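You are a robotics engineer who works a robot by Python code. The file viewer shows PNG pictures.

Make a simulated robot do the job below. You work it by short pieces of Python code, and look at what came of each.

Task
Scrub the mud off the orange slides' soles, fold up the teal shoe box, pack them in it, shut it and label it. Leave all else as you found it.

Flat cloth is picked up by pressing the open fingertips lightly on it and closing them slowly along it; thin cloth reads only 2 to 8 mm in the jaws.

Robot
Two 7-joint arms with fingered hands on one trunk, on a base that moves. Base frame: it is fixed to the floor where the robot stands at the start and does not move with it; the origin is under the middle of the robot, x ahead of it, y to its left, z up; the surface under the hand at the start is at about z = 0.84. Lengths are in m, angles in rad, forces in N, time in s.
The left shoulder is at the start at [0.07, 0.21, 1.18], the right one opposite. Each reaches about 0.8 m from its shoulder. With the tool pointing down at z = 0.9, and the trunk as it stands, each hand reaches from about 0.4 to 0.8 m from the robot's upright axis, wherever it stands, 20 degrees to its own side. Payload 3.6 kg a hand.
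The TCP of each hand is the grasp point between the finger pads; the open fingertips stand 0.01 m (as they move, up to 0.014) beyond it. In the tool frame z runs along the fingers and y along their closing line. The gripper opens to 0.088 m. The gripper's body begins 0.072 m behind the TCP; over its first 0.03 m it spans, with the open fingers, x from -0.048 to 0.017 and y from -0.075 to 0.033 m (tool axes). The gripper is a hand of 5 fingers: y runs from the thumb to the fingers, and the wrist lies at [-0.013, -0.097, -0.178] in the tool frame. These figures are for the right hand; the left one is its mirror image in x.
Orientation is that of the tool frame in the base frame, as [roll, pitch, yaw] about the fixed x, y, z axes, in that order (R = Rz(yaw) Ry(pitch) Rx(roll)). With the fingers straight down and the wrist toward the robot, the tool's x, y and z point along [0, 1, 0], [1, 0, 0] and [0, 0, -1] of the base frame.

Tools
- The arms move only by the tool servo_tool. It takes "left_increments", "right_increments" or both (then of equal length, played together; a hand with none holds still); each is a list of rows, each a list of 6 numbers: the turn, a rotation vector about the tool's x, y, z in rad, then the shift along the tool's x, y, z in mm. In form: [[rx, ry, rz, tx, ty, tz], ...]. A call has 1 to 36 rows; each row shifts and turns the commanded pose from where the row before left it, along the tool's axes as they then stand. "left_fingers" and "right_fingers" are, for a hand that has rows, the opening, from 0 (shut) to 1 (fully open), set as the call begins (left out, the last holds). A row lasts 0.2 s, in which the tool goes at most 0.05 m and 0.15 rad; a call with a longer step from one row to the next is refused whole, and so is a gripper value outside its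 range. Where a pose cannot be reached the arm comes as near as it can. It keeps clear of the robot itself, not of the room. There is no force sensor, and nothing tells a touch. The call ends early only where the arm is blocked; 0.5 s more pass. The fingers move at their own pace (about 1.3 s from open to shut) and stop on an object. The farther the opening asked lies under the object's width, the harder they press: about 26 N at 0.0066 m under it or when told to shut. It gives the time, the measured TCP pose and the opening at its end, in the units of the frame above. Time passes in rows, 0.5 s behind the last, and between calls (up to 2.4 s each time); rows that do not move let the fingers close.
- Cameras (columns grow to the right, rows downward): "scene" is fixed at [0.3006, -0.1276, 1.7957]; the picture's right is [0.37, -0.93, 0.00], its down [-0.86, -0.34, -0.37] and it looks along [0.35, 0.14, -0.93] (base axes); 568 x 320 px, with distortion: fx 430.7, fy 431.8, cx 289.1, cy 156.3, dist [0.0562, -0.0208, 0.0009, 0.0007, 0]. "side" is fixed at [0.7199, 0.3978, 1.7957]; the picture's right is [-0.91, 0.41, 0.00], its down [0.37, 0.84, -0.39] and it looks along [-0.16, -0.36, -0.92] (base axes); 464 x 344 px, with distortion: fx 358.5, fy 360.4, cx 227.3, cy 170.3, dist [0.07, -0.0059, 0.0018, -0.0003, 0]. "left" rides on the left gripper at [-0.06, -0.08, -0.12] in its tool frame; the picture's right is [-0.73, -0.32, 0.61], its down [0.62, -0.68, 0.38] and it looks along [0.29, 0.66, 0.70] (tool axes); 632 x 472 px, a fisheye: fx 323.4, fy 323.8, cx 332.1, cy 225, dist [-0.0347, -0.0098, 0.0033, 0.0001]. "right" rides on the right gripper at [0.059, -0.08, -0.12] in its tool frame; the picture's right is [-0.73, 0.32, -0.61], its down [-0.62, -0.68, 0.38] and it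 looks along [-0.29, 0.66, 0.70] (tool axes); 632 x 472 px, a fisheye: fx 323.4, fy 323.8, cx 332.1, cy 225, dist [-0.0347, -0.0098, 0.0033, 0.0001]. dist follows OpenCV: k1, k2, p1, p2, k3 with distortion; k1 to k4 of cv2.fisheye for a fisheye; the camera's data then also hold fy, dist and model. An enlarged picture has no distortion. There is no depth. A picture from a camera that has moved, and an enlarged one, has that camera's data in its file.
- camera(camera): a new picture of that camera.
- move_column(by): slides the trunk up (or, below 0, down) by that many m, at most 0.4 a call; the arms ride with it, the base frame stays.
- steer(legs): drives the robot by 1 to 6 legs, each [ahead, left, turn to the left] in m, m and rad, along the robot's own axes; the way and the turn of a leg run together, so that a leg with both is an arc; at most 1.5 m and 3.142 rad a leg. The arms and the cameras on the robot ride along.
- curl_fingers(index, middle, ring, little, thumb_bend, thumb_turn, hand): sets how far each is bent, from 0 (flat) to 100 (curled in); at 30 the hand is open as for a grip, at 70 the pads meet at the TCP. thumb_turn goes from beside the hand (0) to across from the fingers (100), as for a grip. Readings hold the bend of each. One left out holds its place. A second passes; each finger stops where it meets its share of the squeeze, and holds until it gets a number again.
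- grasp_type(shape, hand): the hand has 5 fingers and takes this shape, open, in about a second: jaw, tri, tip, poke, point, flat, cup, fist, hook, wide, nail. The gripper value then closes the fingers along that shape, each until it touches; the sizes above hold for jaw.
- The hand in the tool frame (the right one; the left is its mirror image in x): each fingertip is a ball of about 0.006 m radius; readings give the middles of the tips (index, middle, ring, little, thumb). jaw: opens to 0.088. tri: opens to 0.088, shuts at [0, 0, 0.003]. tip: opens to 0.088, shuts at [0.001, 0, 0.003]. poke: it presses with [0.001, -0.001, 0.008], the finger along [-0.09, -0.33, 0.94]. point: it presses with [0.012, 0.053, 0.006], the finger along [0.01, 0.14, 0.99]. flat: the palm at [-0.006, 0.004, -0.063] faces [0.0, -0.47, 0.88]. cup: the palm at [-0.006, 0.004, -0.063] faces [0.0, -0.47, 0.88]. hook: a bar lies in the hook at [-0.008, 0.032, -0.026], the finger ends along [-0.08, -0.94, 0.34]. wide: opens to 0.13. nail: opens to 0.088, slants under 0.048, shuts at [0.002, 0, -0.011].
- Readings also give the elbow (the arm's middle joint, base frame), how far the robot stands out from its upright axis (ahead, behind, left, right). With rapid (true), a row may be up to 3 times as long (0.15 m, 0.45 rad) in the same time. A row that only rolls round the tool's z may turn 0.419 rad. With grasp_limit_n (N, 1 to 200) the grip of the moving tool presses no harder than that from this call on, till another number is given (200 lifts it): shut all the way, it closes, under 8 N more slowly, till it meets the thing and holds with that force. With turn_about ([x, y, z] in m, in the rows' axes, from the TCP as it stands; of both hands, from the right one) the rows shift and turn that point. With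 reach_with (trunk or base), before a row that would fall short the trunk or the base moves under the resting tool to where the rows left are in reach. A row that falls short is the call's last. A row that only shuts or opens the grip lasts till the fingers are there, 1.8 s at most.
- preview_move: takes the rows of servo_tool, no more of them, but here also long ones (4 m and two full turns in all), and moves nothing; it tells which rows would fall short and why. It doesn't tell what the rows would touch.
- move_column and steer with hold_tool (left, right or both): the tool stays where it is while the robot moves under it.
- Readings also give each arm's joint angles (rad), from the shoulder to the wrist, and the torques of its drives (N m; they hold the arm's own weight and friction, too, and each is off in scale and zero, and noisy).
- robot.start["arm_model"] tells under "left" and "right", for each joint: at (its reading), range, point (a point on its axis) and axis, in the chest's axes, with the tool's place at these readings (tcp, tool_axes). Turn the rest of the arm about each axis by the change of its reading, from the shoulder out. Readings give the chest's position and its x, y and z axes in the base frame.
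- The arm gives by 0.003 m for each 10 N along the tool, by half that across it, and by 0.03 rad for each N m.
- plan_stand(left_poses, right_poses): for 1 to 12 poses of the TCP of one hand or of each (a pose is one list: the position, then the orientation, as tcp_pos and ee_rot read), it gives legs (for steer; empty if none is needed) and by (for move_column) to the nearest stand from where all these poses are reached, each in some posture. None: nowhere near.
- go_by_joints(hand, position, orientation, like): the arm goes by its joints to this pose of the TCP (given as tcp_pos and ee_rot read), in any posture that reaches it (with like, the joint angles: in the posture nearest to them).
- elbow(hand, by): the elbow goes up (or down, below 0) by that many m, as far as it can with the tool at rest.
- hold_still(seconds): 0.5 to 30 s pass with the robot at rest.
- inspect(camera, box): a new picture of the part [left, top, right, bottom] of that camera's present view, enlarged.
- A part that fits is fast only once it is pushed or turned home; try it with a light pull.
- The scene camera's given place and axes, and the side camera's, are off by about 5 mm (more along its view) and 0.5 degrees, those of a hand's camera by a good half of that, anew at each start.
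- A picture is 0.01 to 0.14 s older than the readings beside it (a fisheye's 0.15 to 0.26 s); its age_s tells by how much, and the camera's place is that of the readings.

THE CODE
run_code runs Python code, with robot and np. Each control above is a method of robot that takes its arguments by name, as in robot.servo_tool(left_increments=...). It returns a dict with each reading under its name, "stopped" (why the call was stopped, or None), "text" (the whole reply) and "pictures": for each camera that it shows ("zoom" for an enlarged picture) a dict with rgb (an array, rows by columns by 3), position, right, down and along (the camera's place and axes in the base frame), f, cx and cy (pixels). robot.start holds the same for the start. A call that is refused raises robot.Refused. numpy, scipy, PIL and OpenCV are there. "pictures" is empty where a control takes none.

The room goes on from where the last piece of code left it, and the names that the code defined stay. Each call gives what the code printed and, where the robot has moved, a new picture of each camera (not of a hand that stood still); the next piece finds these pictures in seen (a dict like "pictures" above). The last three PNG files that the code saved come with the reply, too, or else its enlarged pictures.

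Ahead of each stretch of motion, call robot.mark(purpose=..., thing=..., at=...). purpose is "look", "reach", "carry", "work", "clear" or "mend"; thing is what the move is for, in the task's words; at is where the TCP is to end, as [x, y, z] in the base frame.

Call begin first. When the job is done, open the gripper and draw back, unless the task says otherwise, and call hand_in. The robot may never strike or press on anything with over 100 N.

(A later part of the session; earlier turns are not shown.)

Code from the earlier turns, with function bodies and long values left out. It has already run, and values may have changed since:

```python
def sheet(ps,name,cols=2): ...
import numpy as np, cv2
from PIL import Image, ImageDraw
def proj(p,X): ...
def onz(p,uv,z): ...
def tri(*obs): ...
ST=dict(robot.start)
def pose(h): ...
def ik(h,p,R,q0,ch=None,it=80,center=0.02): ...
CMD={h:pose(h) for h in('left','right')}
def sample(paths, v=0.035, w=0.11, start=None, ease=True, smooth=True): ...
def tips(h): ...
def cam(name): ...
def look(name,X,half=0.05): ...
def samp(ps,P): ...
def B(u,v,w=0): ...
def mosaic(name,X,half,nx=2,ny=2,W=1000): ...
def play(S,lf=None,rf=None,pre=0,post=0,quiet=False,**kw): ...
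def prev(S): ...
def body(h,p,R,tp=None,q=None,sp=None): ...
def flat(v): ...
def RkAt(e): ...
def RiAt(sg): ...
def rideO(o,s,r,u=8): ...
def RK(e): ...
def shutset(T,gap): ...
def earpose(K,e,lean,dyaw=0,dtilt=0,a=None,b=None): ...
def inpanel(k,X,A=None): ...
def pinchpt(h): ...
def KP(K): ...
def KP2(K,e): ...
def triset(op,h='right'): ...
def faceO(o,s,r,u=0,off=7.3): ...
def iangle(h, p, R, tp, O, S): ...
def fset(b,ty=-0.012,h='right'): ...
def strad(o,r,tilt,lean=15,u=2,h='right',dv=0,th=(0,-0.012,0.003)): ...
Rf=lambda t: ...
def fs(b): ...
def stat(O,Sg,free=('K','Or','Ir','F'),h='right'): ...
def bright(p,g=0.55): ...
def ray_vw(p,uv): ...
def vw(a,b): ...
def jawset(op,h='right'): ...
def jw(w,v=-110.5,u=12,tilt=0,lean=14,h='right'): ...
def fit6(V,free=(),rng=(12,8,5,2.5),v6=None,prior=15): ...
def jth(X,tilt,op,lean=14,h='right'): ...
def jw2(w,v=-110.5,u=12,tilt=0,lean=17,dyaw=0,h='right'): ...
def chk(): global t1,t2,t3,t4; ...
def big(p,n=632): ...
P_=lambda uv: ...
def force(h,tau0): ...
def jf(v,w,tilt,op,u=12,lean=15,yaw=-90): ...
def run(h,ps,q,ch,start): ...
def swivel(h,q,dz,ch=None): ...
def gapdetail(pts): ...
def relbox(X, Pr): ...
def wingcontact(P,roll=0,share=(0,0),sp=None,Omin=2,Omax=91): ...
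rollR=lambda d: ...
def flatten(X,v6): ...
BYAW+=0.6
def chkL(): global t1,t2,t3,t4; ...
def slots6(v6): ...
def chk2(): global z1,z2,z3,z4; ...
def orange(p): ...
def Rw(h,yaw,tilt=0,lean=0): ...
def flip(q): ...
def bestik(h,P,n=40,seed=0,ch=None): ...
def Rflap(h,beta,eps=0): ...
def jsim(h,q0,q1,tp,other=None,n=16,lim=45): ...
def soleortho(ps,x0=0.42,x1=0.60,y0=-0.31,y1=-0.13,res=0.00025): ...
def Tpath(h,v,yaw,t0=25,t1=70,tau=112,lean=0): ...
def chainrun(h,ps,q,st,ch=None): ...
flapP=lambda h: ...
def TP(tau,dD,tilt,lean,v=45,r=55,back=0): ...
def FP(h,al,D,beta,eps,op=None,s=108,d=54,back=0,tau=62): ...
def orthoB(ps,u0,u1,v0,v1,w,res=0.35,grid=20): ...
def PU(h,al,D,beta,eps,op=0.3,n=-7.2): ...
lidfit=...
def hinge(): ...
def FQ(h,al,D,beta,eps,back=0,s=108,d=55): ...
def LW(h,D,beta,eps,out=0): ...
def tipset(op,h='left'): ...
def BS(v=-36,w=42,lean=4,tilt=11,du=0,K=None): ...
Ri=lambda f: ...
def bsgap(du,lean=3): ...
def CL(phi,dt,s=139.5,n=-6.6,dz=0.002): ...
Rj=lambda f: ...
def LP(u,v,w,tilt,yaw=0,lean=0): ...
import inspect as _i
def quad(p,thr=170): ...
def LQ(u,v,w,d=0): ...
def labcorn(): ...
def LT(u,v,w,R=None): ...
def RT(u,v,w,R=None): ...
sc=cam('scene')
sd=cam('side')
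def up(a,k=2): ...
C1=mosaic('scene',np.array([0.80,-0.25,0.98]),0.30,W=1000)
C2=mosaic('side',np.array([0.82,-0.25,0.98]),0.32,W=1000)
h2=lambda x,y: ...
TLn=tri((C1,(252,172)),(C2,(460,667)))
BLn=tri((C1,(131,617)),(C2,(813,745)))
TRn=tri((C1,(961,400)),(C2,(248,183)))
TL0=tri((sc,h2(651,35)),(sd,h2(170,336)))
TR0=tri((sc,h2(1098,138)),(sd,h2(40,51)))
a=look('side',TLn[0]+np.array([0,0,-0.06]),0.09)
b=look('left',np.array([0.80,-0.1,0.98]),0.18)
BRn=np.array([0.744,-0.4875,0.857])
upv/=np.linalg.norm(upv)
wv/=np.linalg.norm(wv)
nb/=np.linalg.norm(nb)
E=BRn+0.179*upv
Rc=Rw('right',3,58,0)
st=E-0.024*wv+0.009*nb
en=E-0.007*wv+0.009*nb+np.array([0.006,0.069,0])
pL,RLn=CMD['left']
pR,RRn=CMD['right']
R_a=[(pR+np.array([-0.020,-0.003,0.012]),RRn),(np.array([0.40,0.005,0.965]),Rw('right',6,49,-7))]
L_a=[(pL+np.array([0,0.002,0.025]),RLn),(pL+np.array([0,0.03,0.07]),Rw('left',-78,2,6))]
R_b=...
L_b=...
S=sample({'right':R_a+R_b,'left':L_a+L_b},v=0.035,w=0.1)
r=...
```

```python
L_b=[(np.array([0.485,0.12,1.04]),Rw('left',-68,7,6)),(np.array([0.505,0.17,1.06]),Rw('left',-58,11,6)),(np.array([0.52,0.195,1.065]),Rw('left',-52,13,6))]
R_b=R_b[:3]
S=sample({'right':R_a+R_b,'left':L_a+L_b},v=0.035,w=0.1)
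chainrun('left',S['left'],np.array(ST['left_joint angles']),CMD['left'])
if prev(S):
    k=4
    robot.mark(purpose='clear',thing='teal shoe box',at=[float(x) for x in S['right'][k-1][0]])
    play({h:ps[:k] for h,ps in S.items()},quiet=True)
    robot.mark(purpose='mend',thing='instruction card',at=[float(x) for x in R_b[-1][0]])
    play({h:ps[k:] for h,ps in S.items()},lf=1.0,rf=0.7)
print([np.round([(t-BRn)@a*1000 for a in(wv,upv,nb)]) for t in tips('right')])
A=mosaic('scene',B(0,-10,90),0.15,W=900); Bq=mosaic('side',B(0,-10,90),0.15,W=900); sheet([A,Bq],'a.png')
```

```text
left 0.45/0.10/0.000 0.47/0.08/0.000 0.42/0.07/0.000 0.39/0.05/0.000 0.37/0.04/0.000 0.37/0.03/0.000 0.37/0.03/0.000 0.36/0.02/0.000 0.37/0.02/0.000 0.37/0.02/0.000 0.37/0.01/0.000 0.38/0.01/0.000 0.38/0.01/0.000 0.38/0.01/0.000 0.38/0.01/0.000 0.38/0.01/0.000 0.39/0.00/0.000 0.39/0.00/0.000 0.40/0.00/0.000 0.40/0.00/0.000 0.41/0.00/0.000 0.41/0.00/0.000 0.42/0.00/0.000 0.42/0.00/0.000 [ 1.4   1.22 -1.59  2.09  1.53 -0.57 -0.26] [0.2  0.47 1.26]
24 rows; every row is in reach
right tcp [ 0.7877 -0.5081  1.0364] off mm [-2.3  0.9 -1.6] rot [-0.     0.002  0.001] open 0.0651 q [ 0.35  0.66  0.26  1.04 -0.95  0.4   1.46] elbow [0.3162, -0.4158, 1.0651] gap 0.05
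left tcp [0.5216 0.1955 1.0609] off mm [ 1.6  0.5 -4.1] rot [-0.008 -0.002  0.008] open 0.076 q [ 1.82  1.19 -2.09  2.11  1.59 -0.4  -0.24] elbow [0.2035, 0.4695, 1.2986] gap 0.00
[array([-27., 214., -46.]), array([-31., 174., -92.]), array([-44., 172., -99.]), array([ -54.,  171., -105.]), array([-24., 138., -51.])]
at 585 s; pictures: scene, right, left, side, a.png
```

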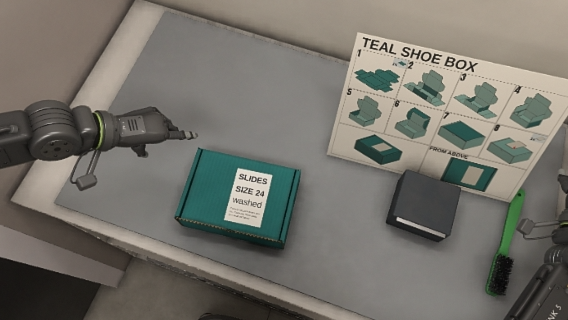

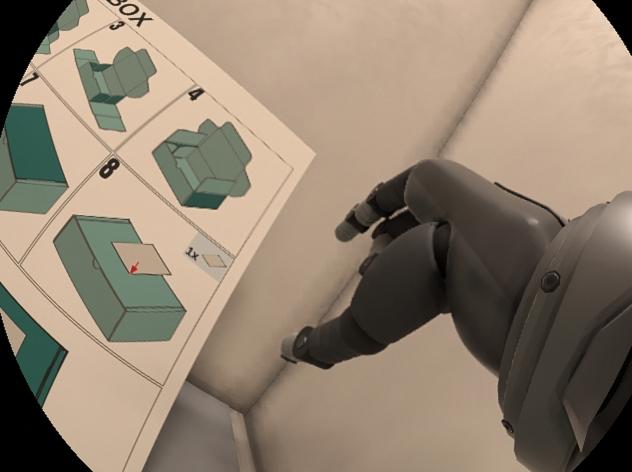

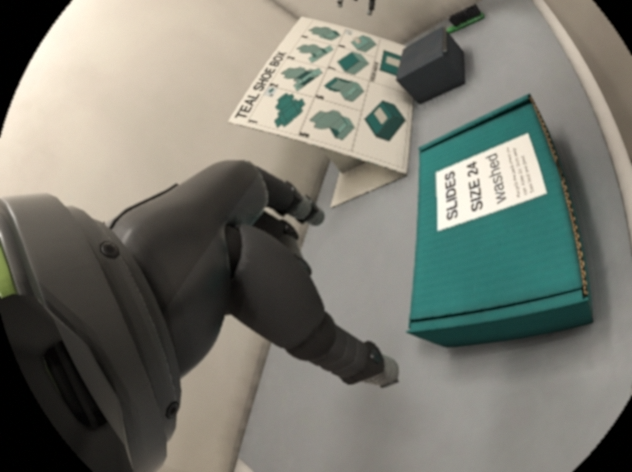

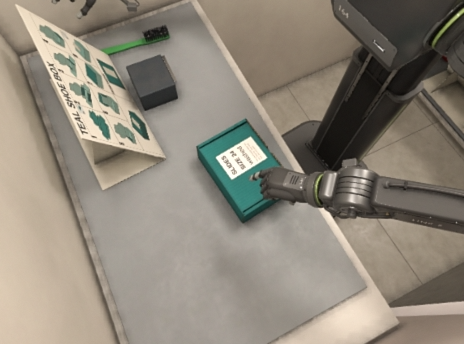

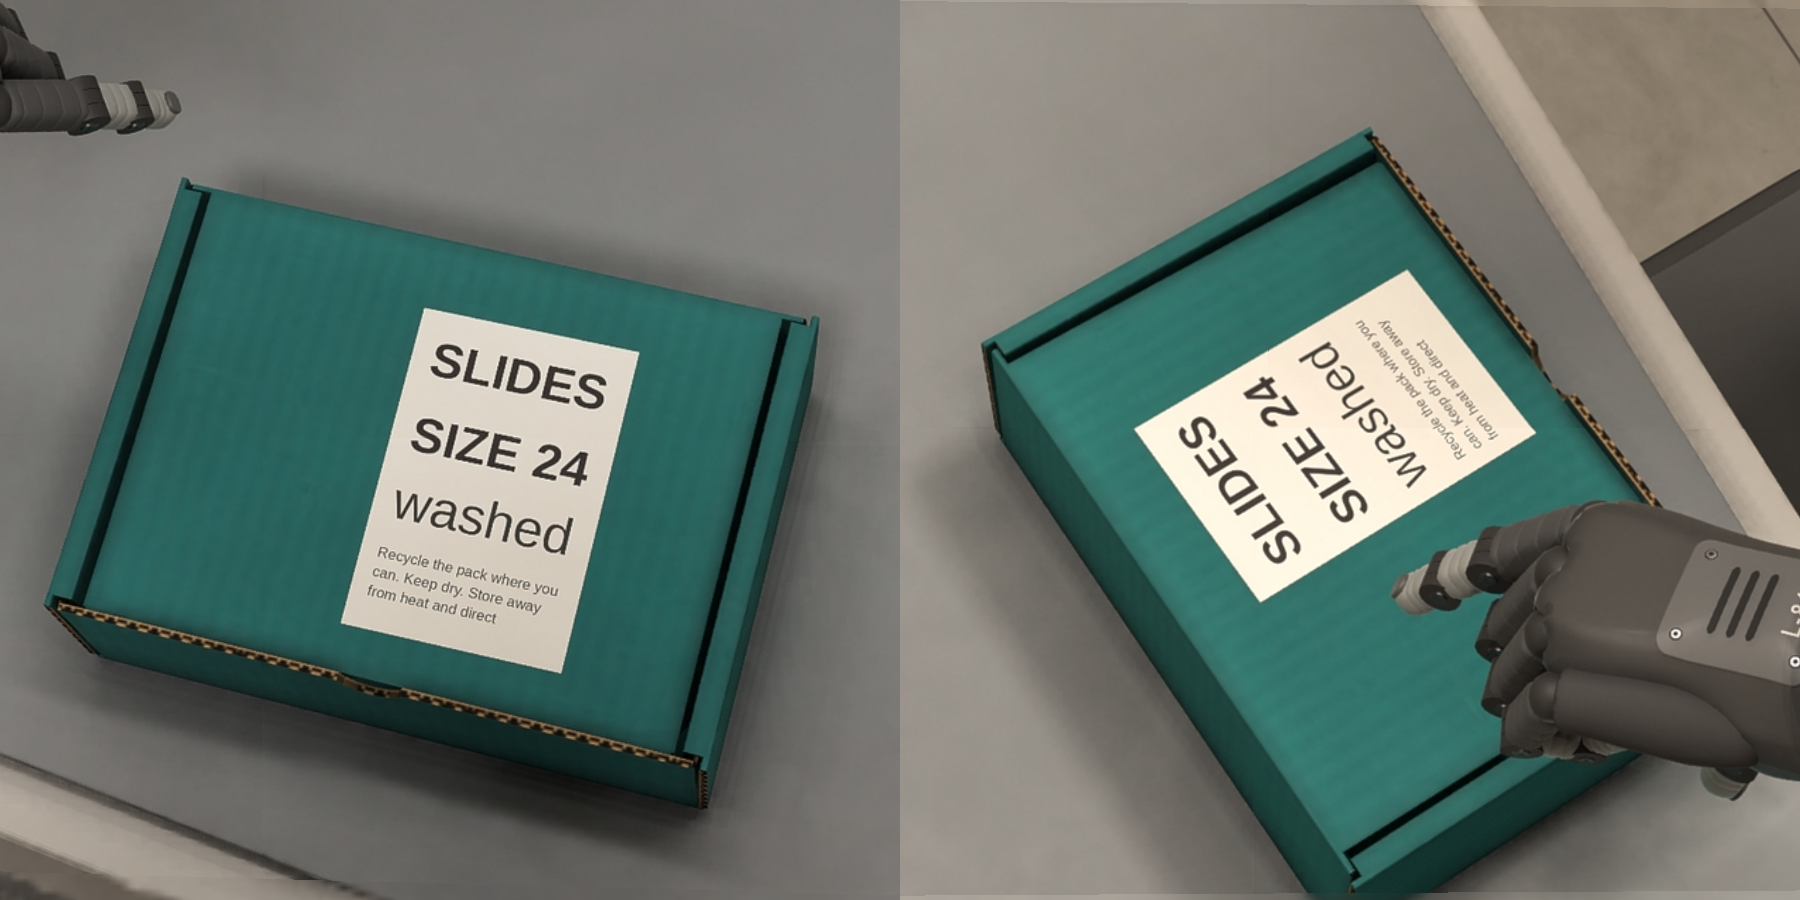

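```python
pr=cam('right'); print(proj(pr,TRn[0]),proj(pr,BRn+0.1*upv))
st=E-0.020*wv+0.011*nb; en=E-0.006*wv+0.011*nb+np.array([0.006,0.069,0])
S=sample({'right':[(st-0.02*nb-0.003*wv,Rc),(st,Rc)]},v=0.016); 
mid=st+0.45*(en-st)
S2=sample({'right':[(mid,Rc)]},v=0.008,start={'right':(st,Rc)})
if prev({'right':S['right']+S2['right']}):
    robot.mark(purpose='mend',thing='instruction card',at=[float(x) for x in en])
    play({'right':S['right']+S2['right']})
print([np.round([(t-BRn)@a*1000 for a in(wv,upv,nb)]) for t in tips('right')])
def cardnow():
    global C1,C2
    C1=mosaic('scene',np.array([0.80,-0.25,0.98]),0.30,W=1000); C2=mosaic('side',np.array([0.82,-0.25,0.98]),0.32,W=1000)
    ims=[]
    for p in(C1,C2):
        im=p['rgb'].copy(); Q=[TL0[0],TR0[0],np.array([0.7503,-0.4187,0.857]),np.array([0.7109,-0.0002,0.857])]
        cv2.polylines(im,[np.array([proj(p,x) for x in Q]).reshape(-1,2).round().astype(np.int32)],True,(255,255,0),1); ims.append(im)
    Image.fromarray(np.hstack(ims)).save('a.png')
cardnow()
```

```text
[313.6584 155.4298] [180.3905 389.8535]
11 rows; every row is in reach
right tcp [ 0.8434 -0.4584  1.0056] off mm [-1.5 -0.2 -1.9] rot [-0.     0.002  0.001] open 0.0538 q [ 0.61  0.5   0.27  0.72 -0.94  0.48  1.16] elbow [0.3759, -0.3669, 1.0779] gap 0.10
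[array([ 18., 210.,  22.]), array([ 13., 178., -30.]), array([  0., 175., -36.]), array([ -9., 175., -43.]), array([ 19., 147.,  17.])]
at 593 s; pictures: scene, right, side, a.png
```

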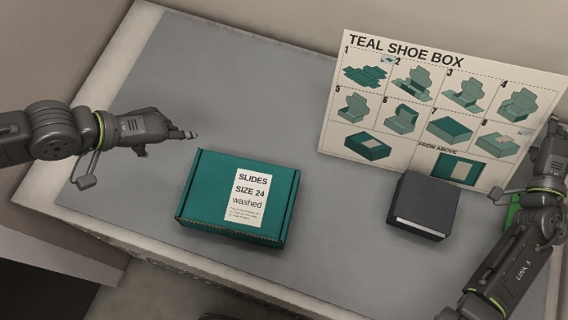

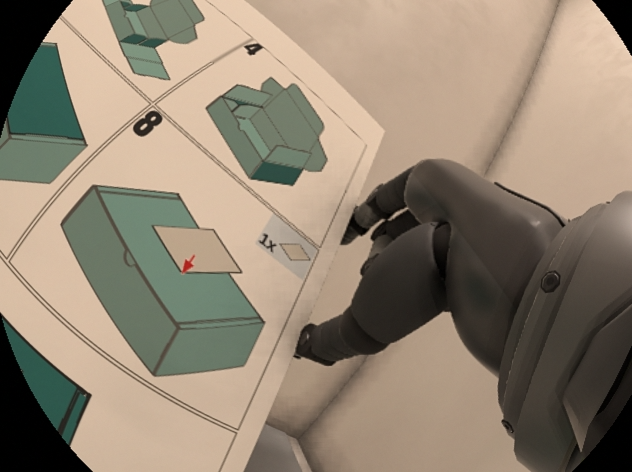

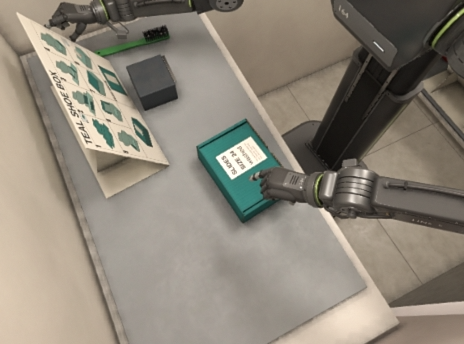

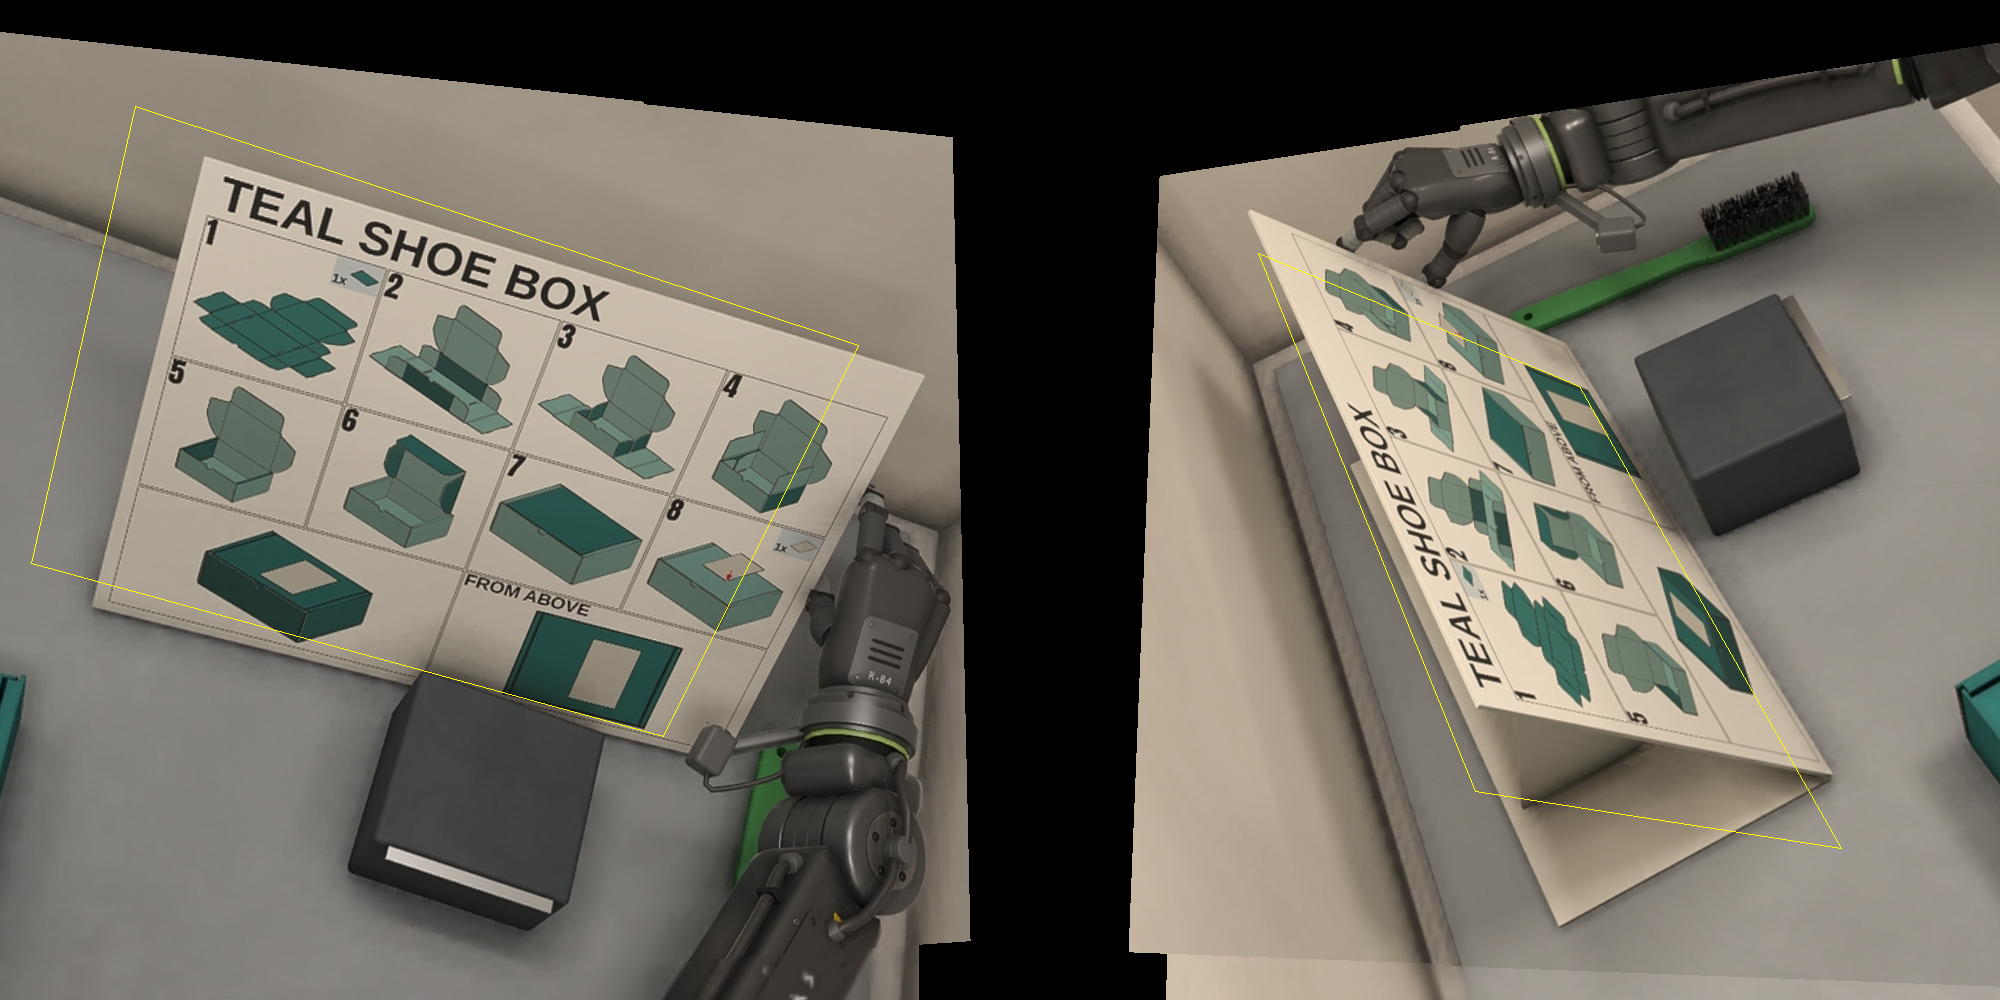

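```python
print(onz(C1,(93,606),0.857),tri((C1,(205,156)),(C2,(477,708)))[0],tri((C1,(925,375)),(C2,(249,210)))[0])
en2=CMD['right'][0]+np.array([0.003,0.043,0]); Rc2=Rw('right',0,58,0)
S=sample({'right':[(en2,Rc2)]},v=0.008)
if prev(S):
    robot.mark(purpose='mend',thing='instruction card',at=[float(x) for x in en2])
    play(S)
cardnow()
```

```text
[ 0.6981 -0.0451  0.857 ] [ 0.8468 -0.0264  1.1184] [ 0.8952 -0.4436  1.1203]
7 rows; every row is in reach
right tcp [ 0.8468 -0.4153  1.0068] off mm [-1.1 -0.1 -0.7] rot [-0.001 -0.    -0.001] open 0.0622 q [ 0.54  0.41  0.23  0.92 -0.95  0.29  1.18] elbow [0.3648, -0.3455, 1.053] gap 0.11
at 599 s; pictures: scene, right, side, a.png
```

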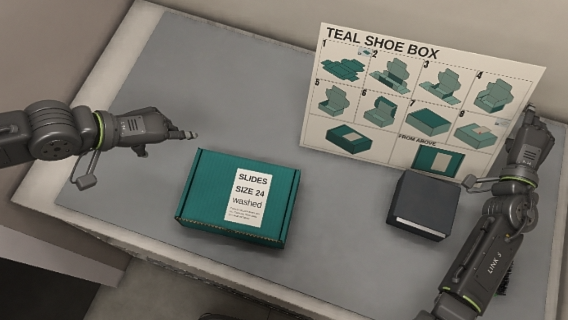

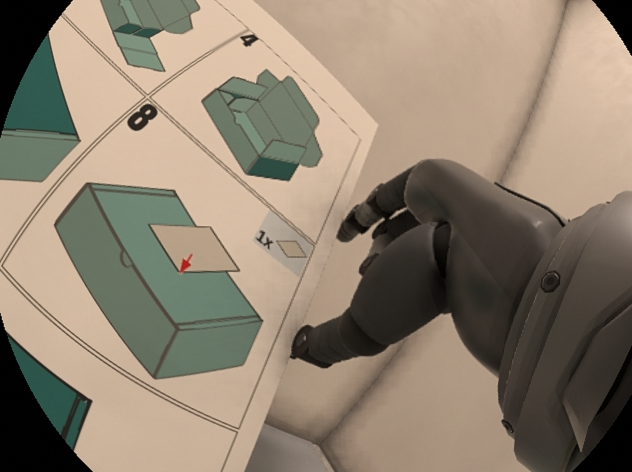

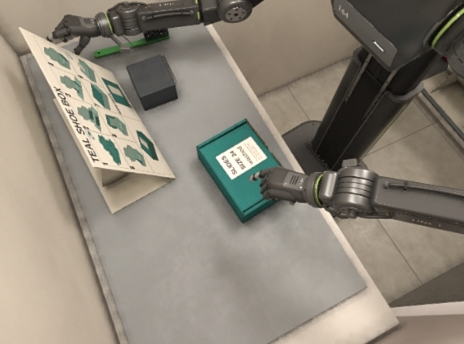

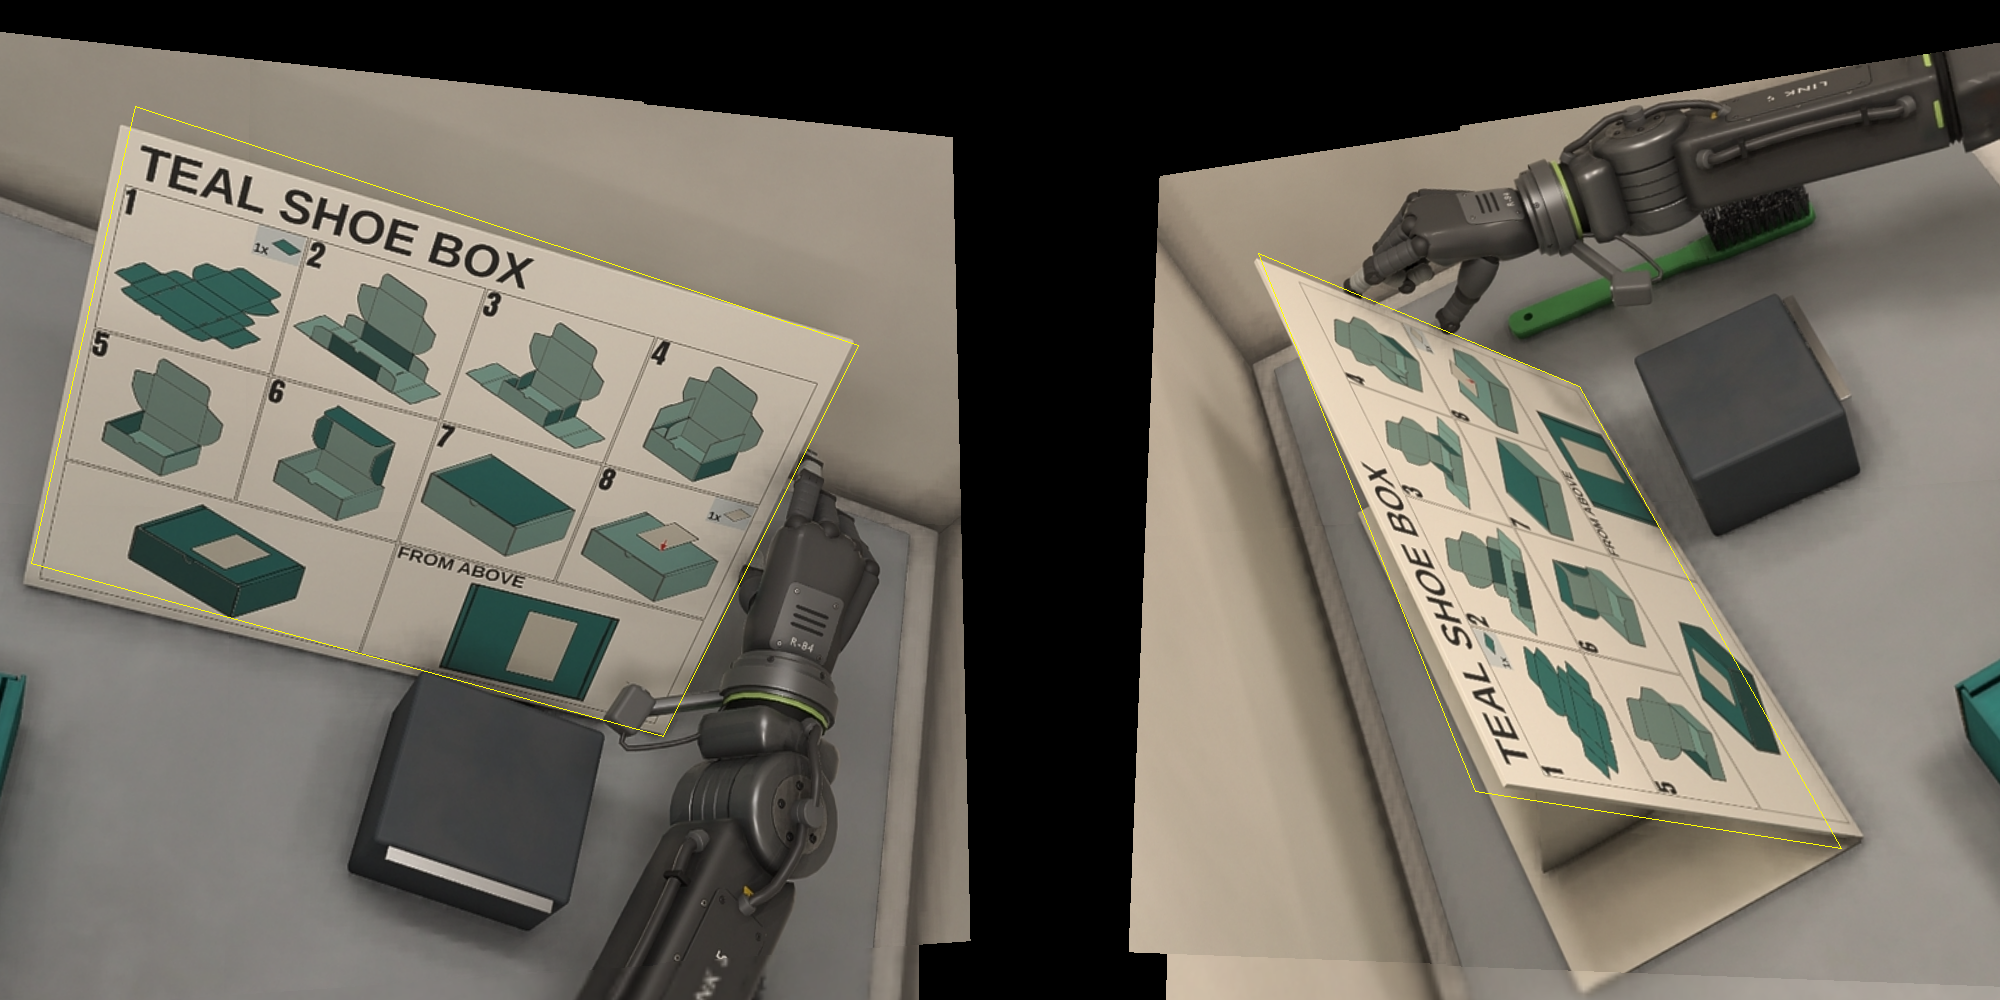

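```python
p=CMD['right'][0]
RP=[(p-0.016*wv-0.012*nb,Rc2),(p-0.02*wv-0.07*nb,Rc2),(np.array([0.60,-0.38,1.10]),Rw('right',5,52,0))]
S=sample({'right':RP},v=0.03)
if prev(S):
    robot.mark(purpose='clear',thing='instruction card',at=[float(x) for x in RP[-1][0]])
    play(S,rf=1.0)
BO=B(-6.5,-2.5,0); BYAW+=3.0
lidfit(free=('D',),rng=(6,5,2.0),c=(0,0,70))
A=mosaic('scene',B(0,0,77),0.15,W=1000); Image.fromarray(orthoB(A,-110,100,-130,130,76,res=0.28)).save('c.png')
```

```text
11 rows; every row is in reach
right tcp [ 0.5978 -0.3801  1.0995] off mm [-2.2 -0.1 -0.5] rot [ 0.    -0.002 -0.006] open 0.088 q [-0.83  1.03  0.53  2.25 -0.59 -0.42  1.67] elbow [0.1315, -0.5247, 1.1612] gap 0.06
fit shift [ 4.12 -0.01  0.04] {'D': (84.4, '0/0')} inl 111/170
[0.5167 0.0676 0.8548] 9.006953300358465
at 609 s; pictures: scene, right, side, a.png, b.png, c.png
```

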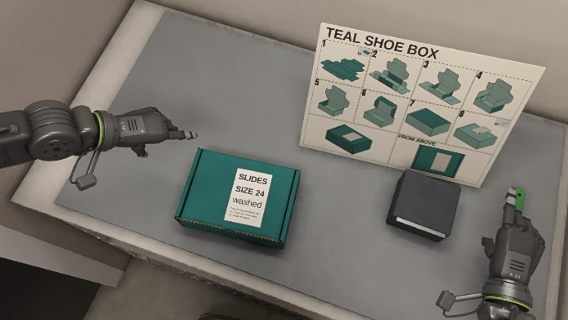

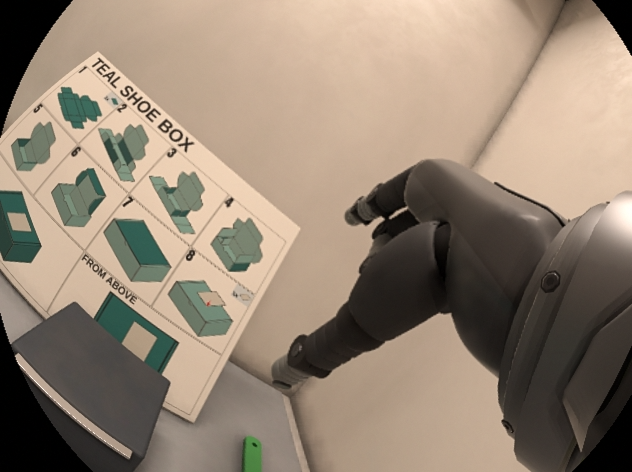

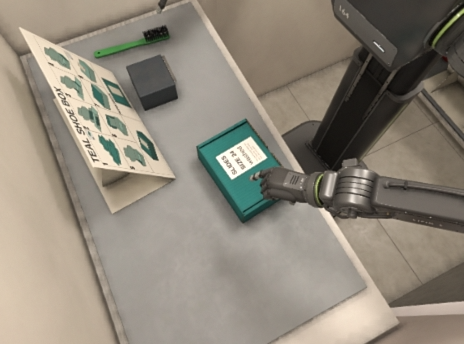

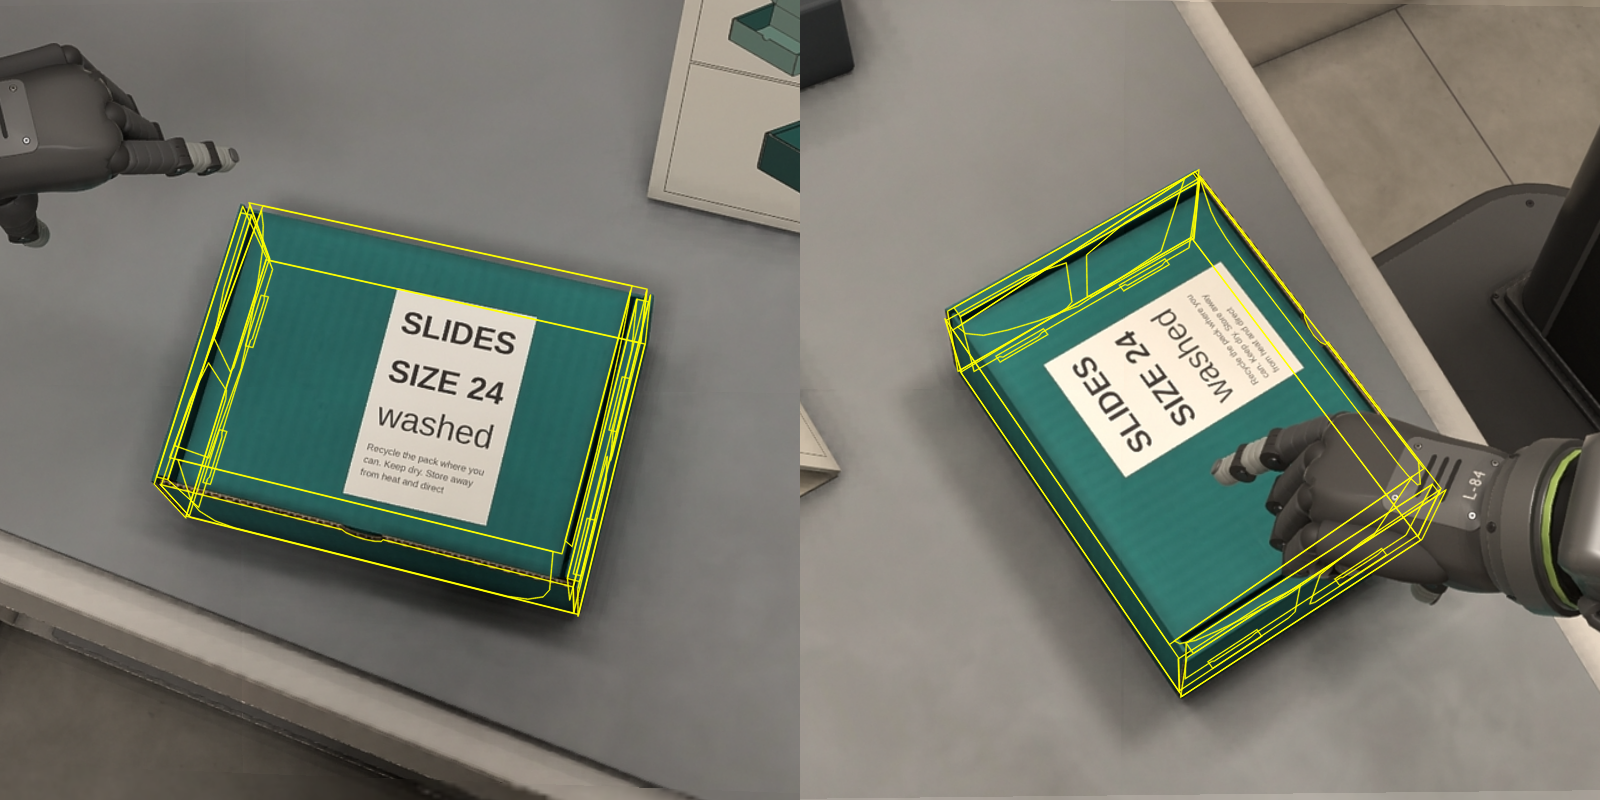

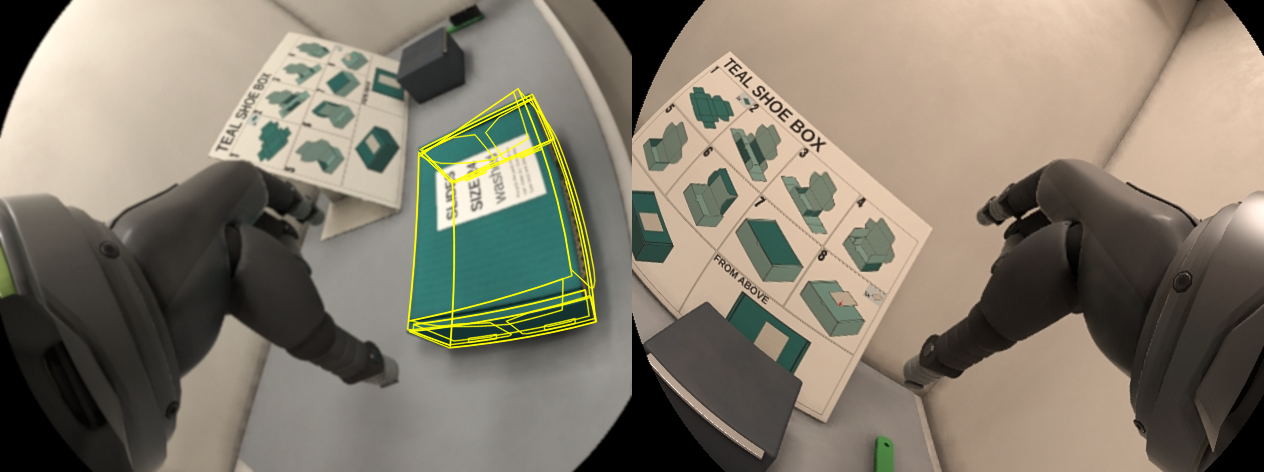

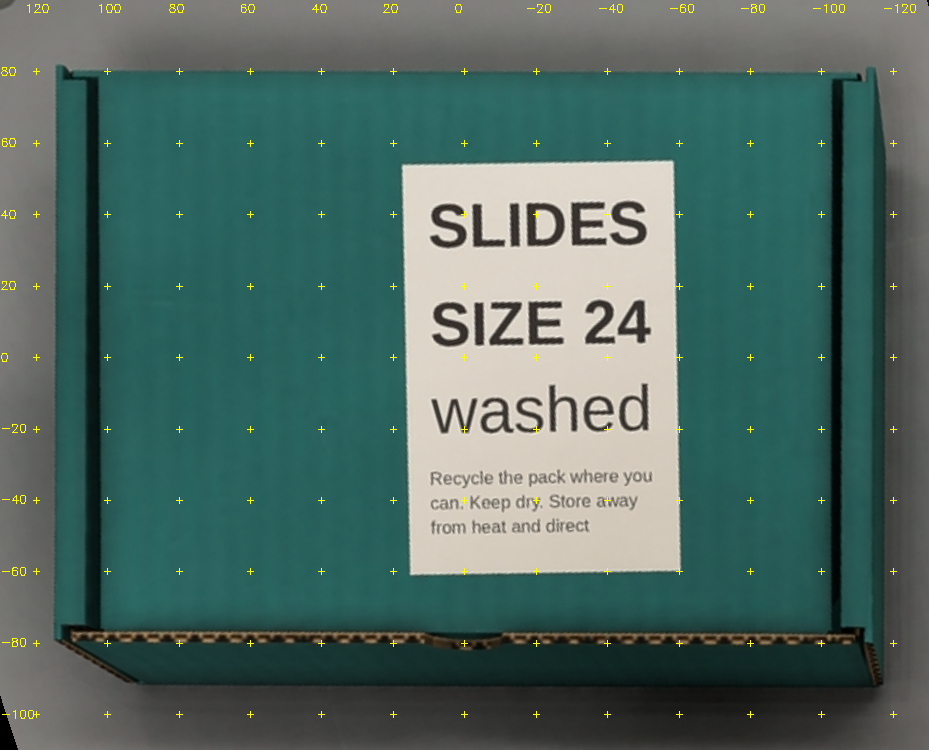

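```python
A=mosaic('scene',B(0,-20,77),0.13,W=900); Bq=mosaic('side',B(0,-20,77),0.13,W=900)
LCn=labcorn(); print('centre',LCn.mean(0).round(1))
cardnow()
BLc=onz(C1,(24,584),0.857); TLc=tri((C1,(120,125)),(C2,(505,786)))[0]; TRc=tri((C1,(853,340)),(C2,(256,261)))[0]
print('card BL',BLc,'TL',TLc-TL0[0],'TR',TRc-TR0[0])
ex=(TRc-TLc)/np.linalg.norm(TRc-TLc); ey=(BLc-TLc); ey-=ex*(ey@ex); ey/=np.linalg.norm(ey)
Z=look('scene',TLc+0.315*ex+0.265*ey,0.075)
xs=np.arange(0.24,0.39,0.0002); ys=np.arange(0.215,0.305,0.0002); X_,Y_=np.meshgrid(xs,ys)
im=np.nan_to_num(samp(Z,TLc+X_[...,None]*ex+Y_[...,None]*ey)).astype(np.uint8)
ob=orthoB(A,-95,95,-130,130,76,res=0.42,grid=1000)
H_=max(im.shape[0],ob.shape[0]); pad=lambda a:np.pad(a,((0,H_-a.shape[0]),(0,0),(0,0)))
Image.fromarray(np.hstack([pad(im),pad(ob)])).save('b.png')
Image.fromarray(look('left',B(0,0,60),0.17)['rgb']).save('c.png')
sc=cam('scene'); print(ST['left_opening'],ST['right_opening'])
```

```text
[[375, 254], [625, 306], [533, 679], [278, 621]] [[538, 257], [688, 448], [365, 647], [218, 443]]
[53.8 17.3 76. ] [0. 0.]
[ 54.7 -58.5  76.3] [0.0001 0.0001]
[-58.9 -59.8  72.7] [0.0002 0.0002]
[-59.9  15.6  72.5] [0.0001 0.0001]
centre [ -2.6 -21.4  74.4]
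card BL [ 0.6962 -0.0018  0.857 ] TL [-0.0142  0.003  -0.0016] TR [ 0.0034  0.0026 -0.0024]
0.076 0.088
at 619 s; pictures: a.png, b.png, c.png
```

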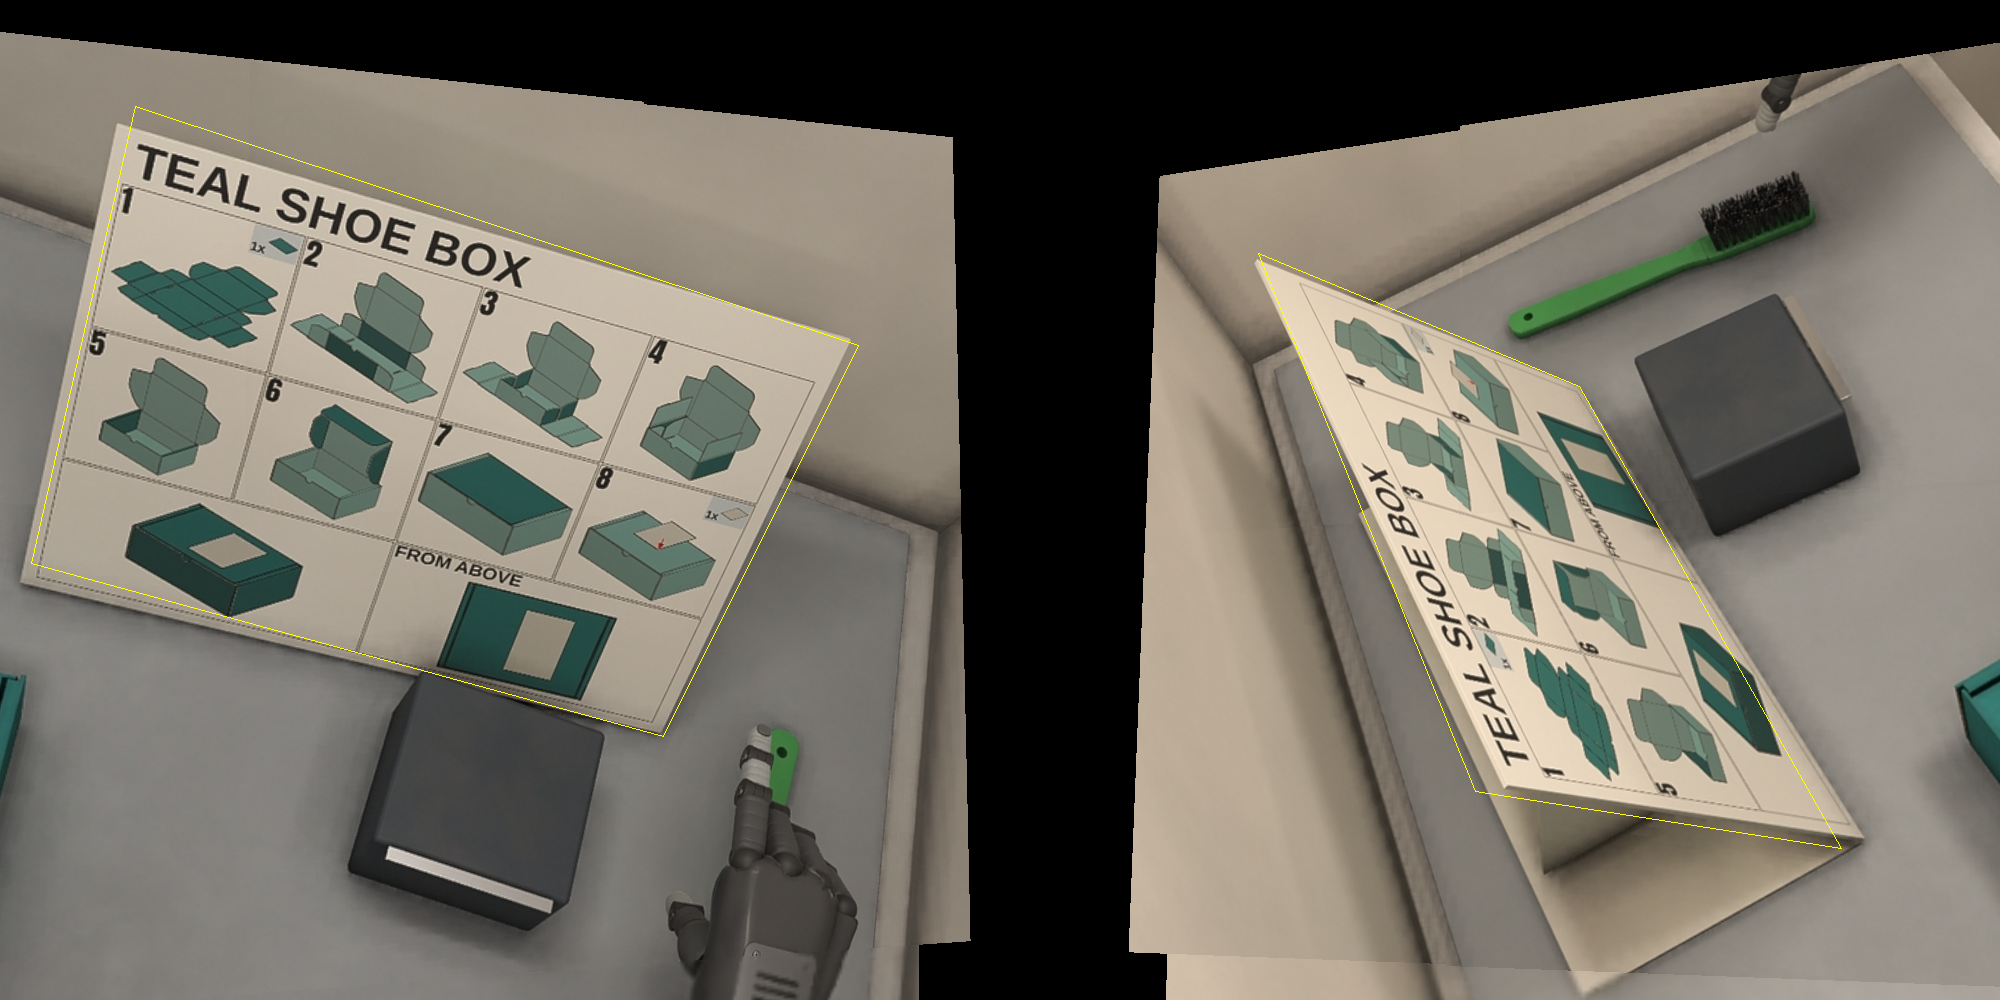

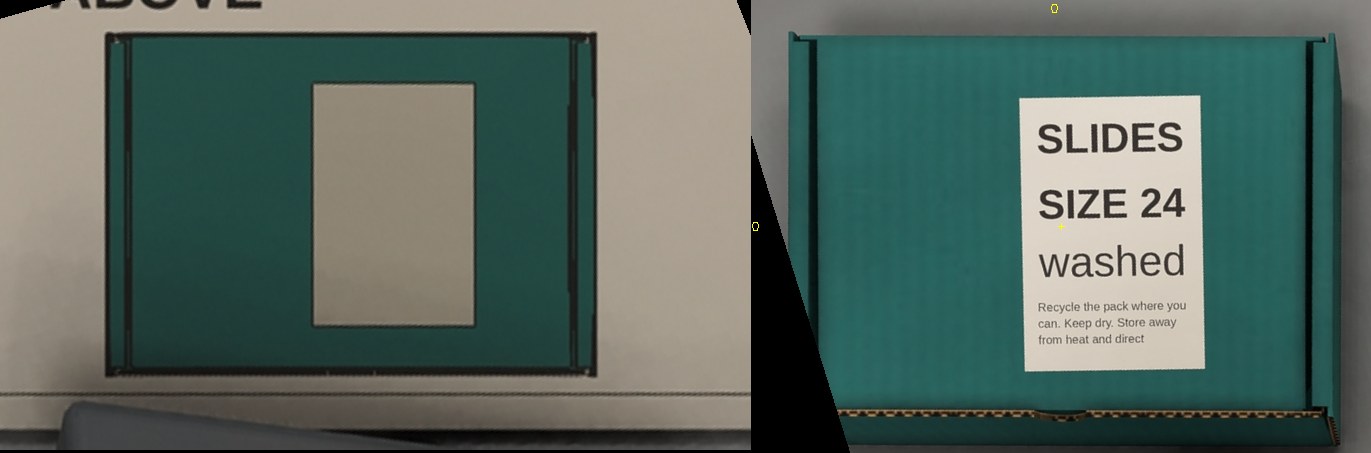

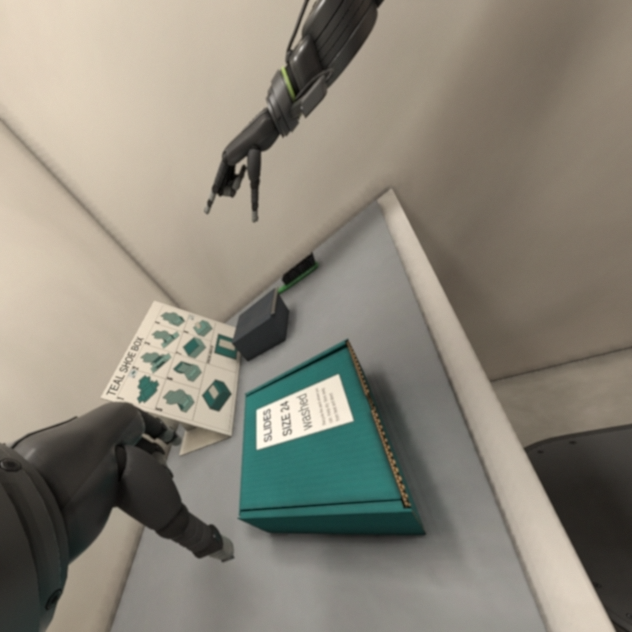

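Request:
hand_in()

```text
Handed in.
```

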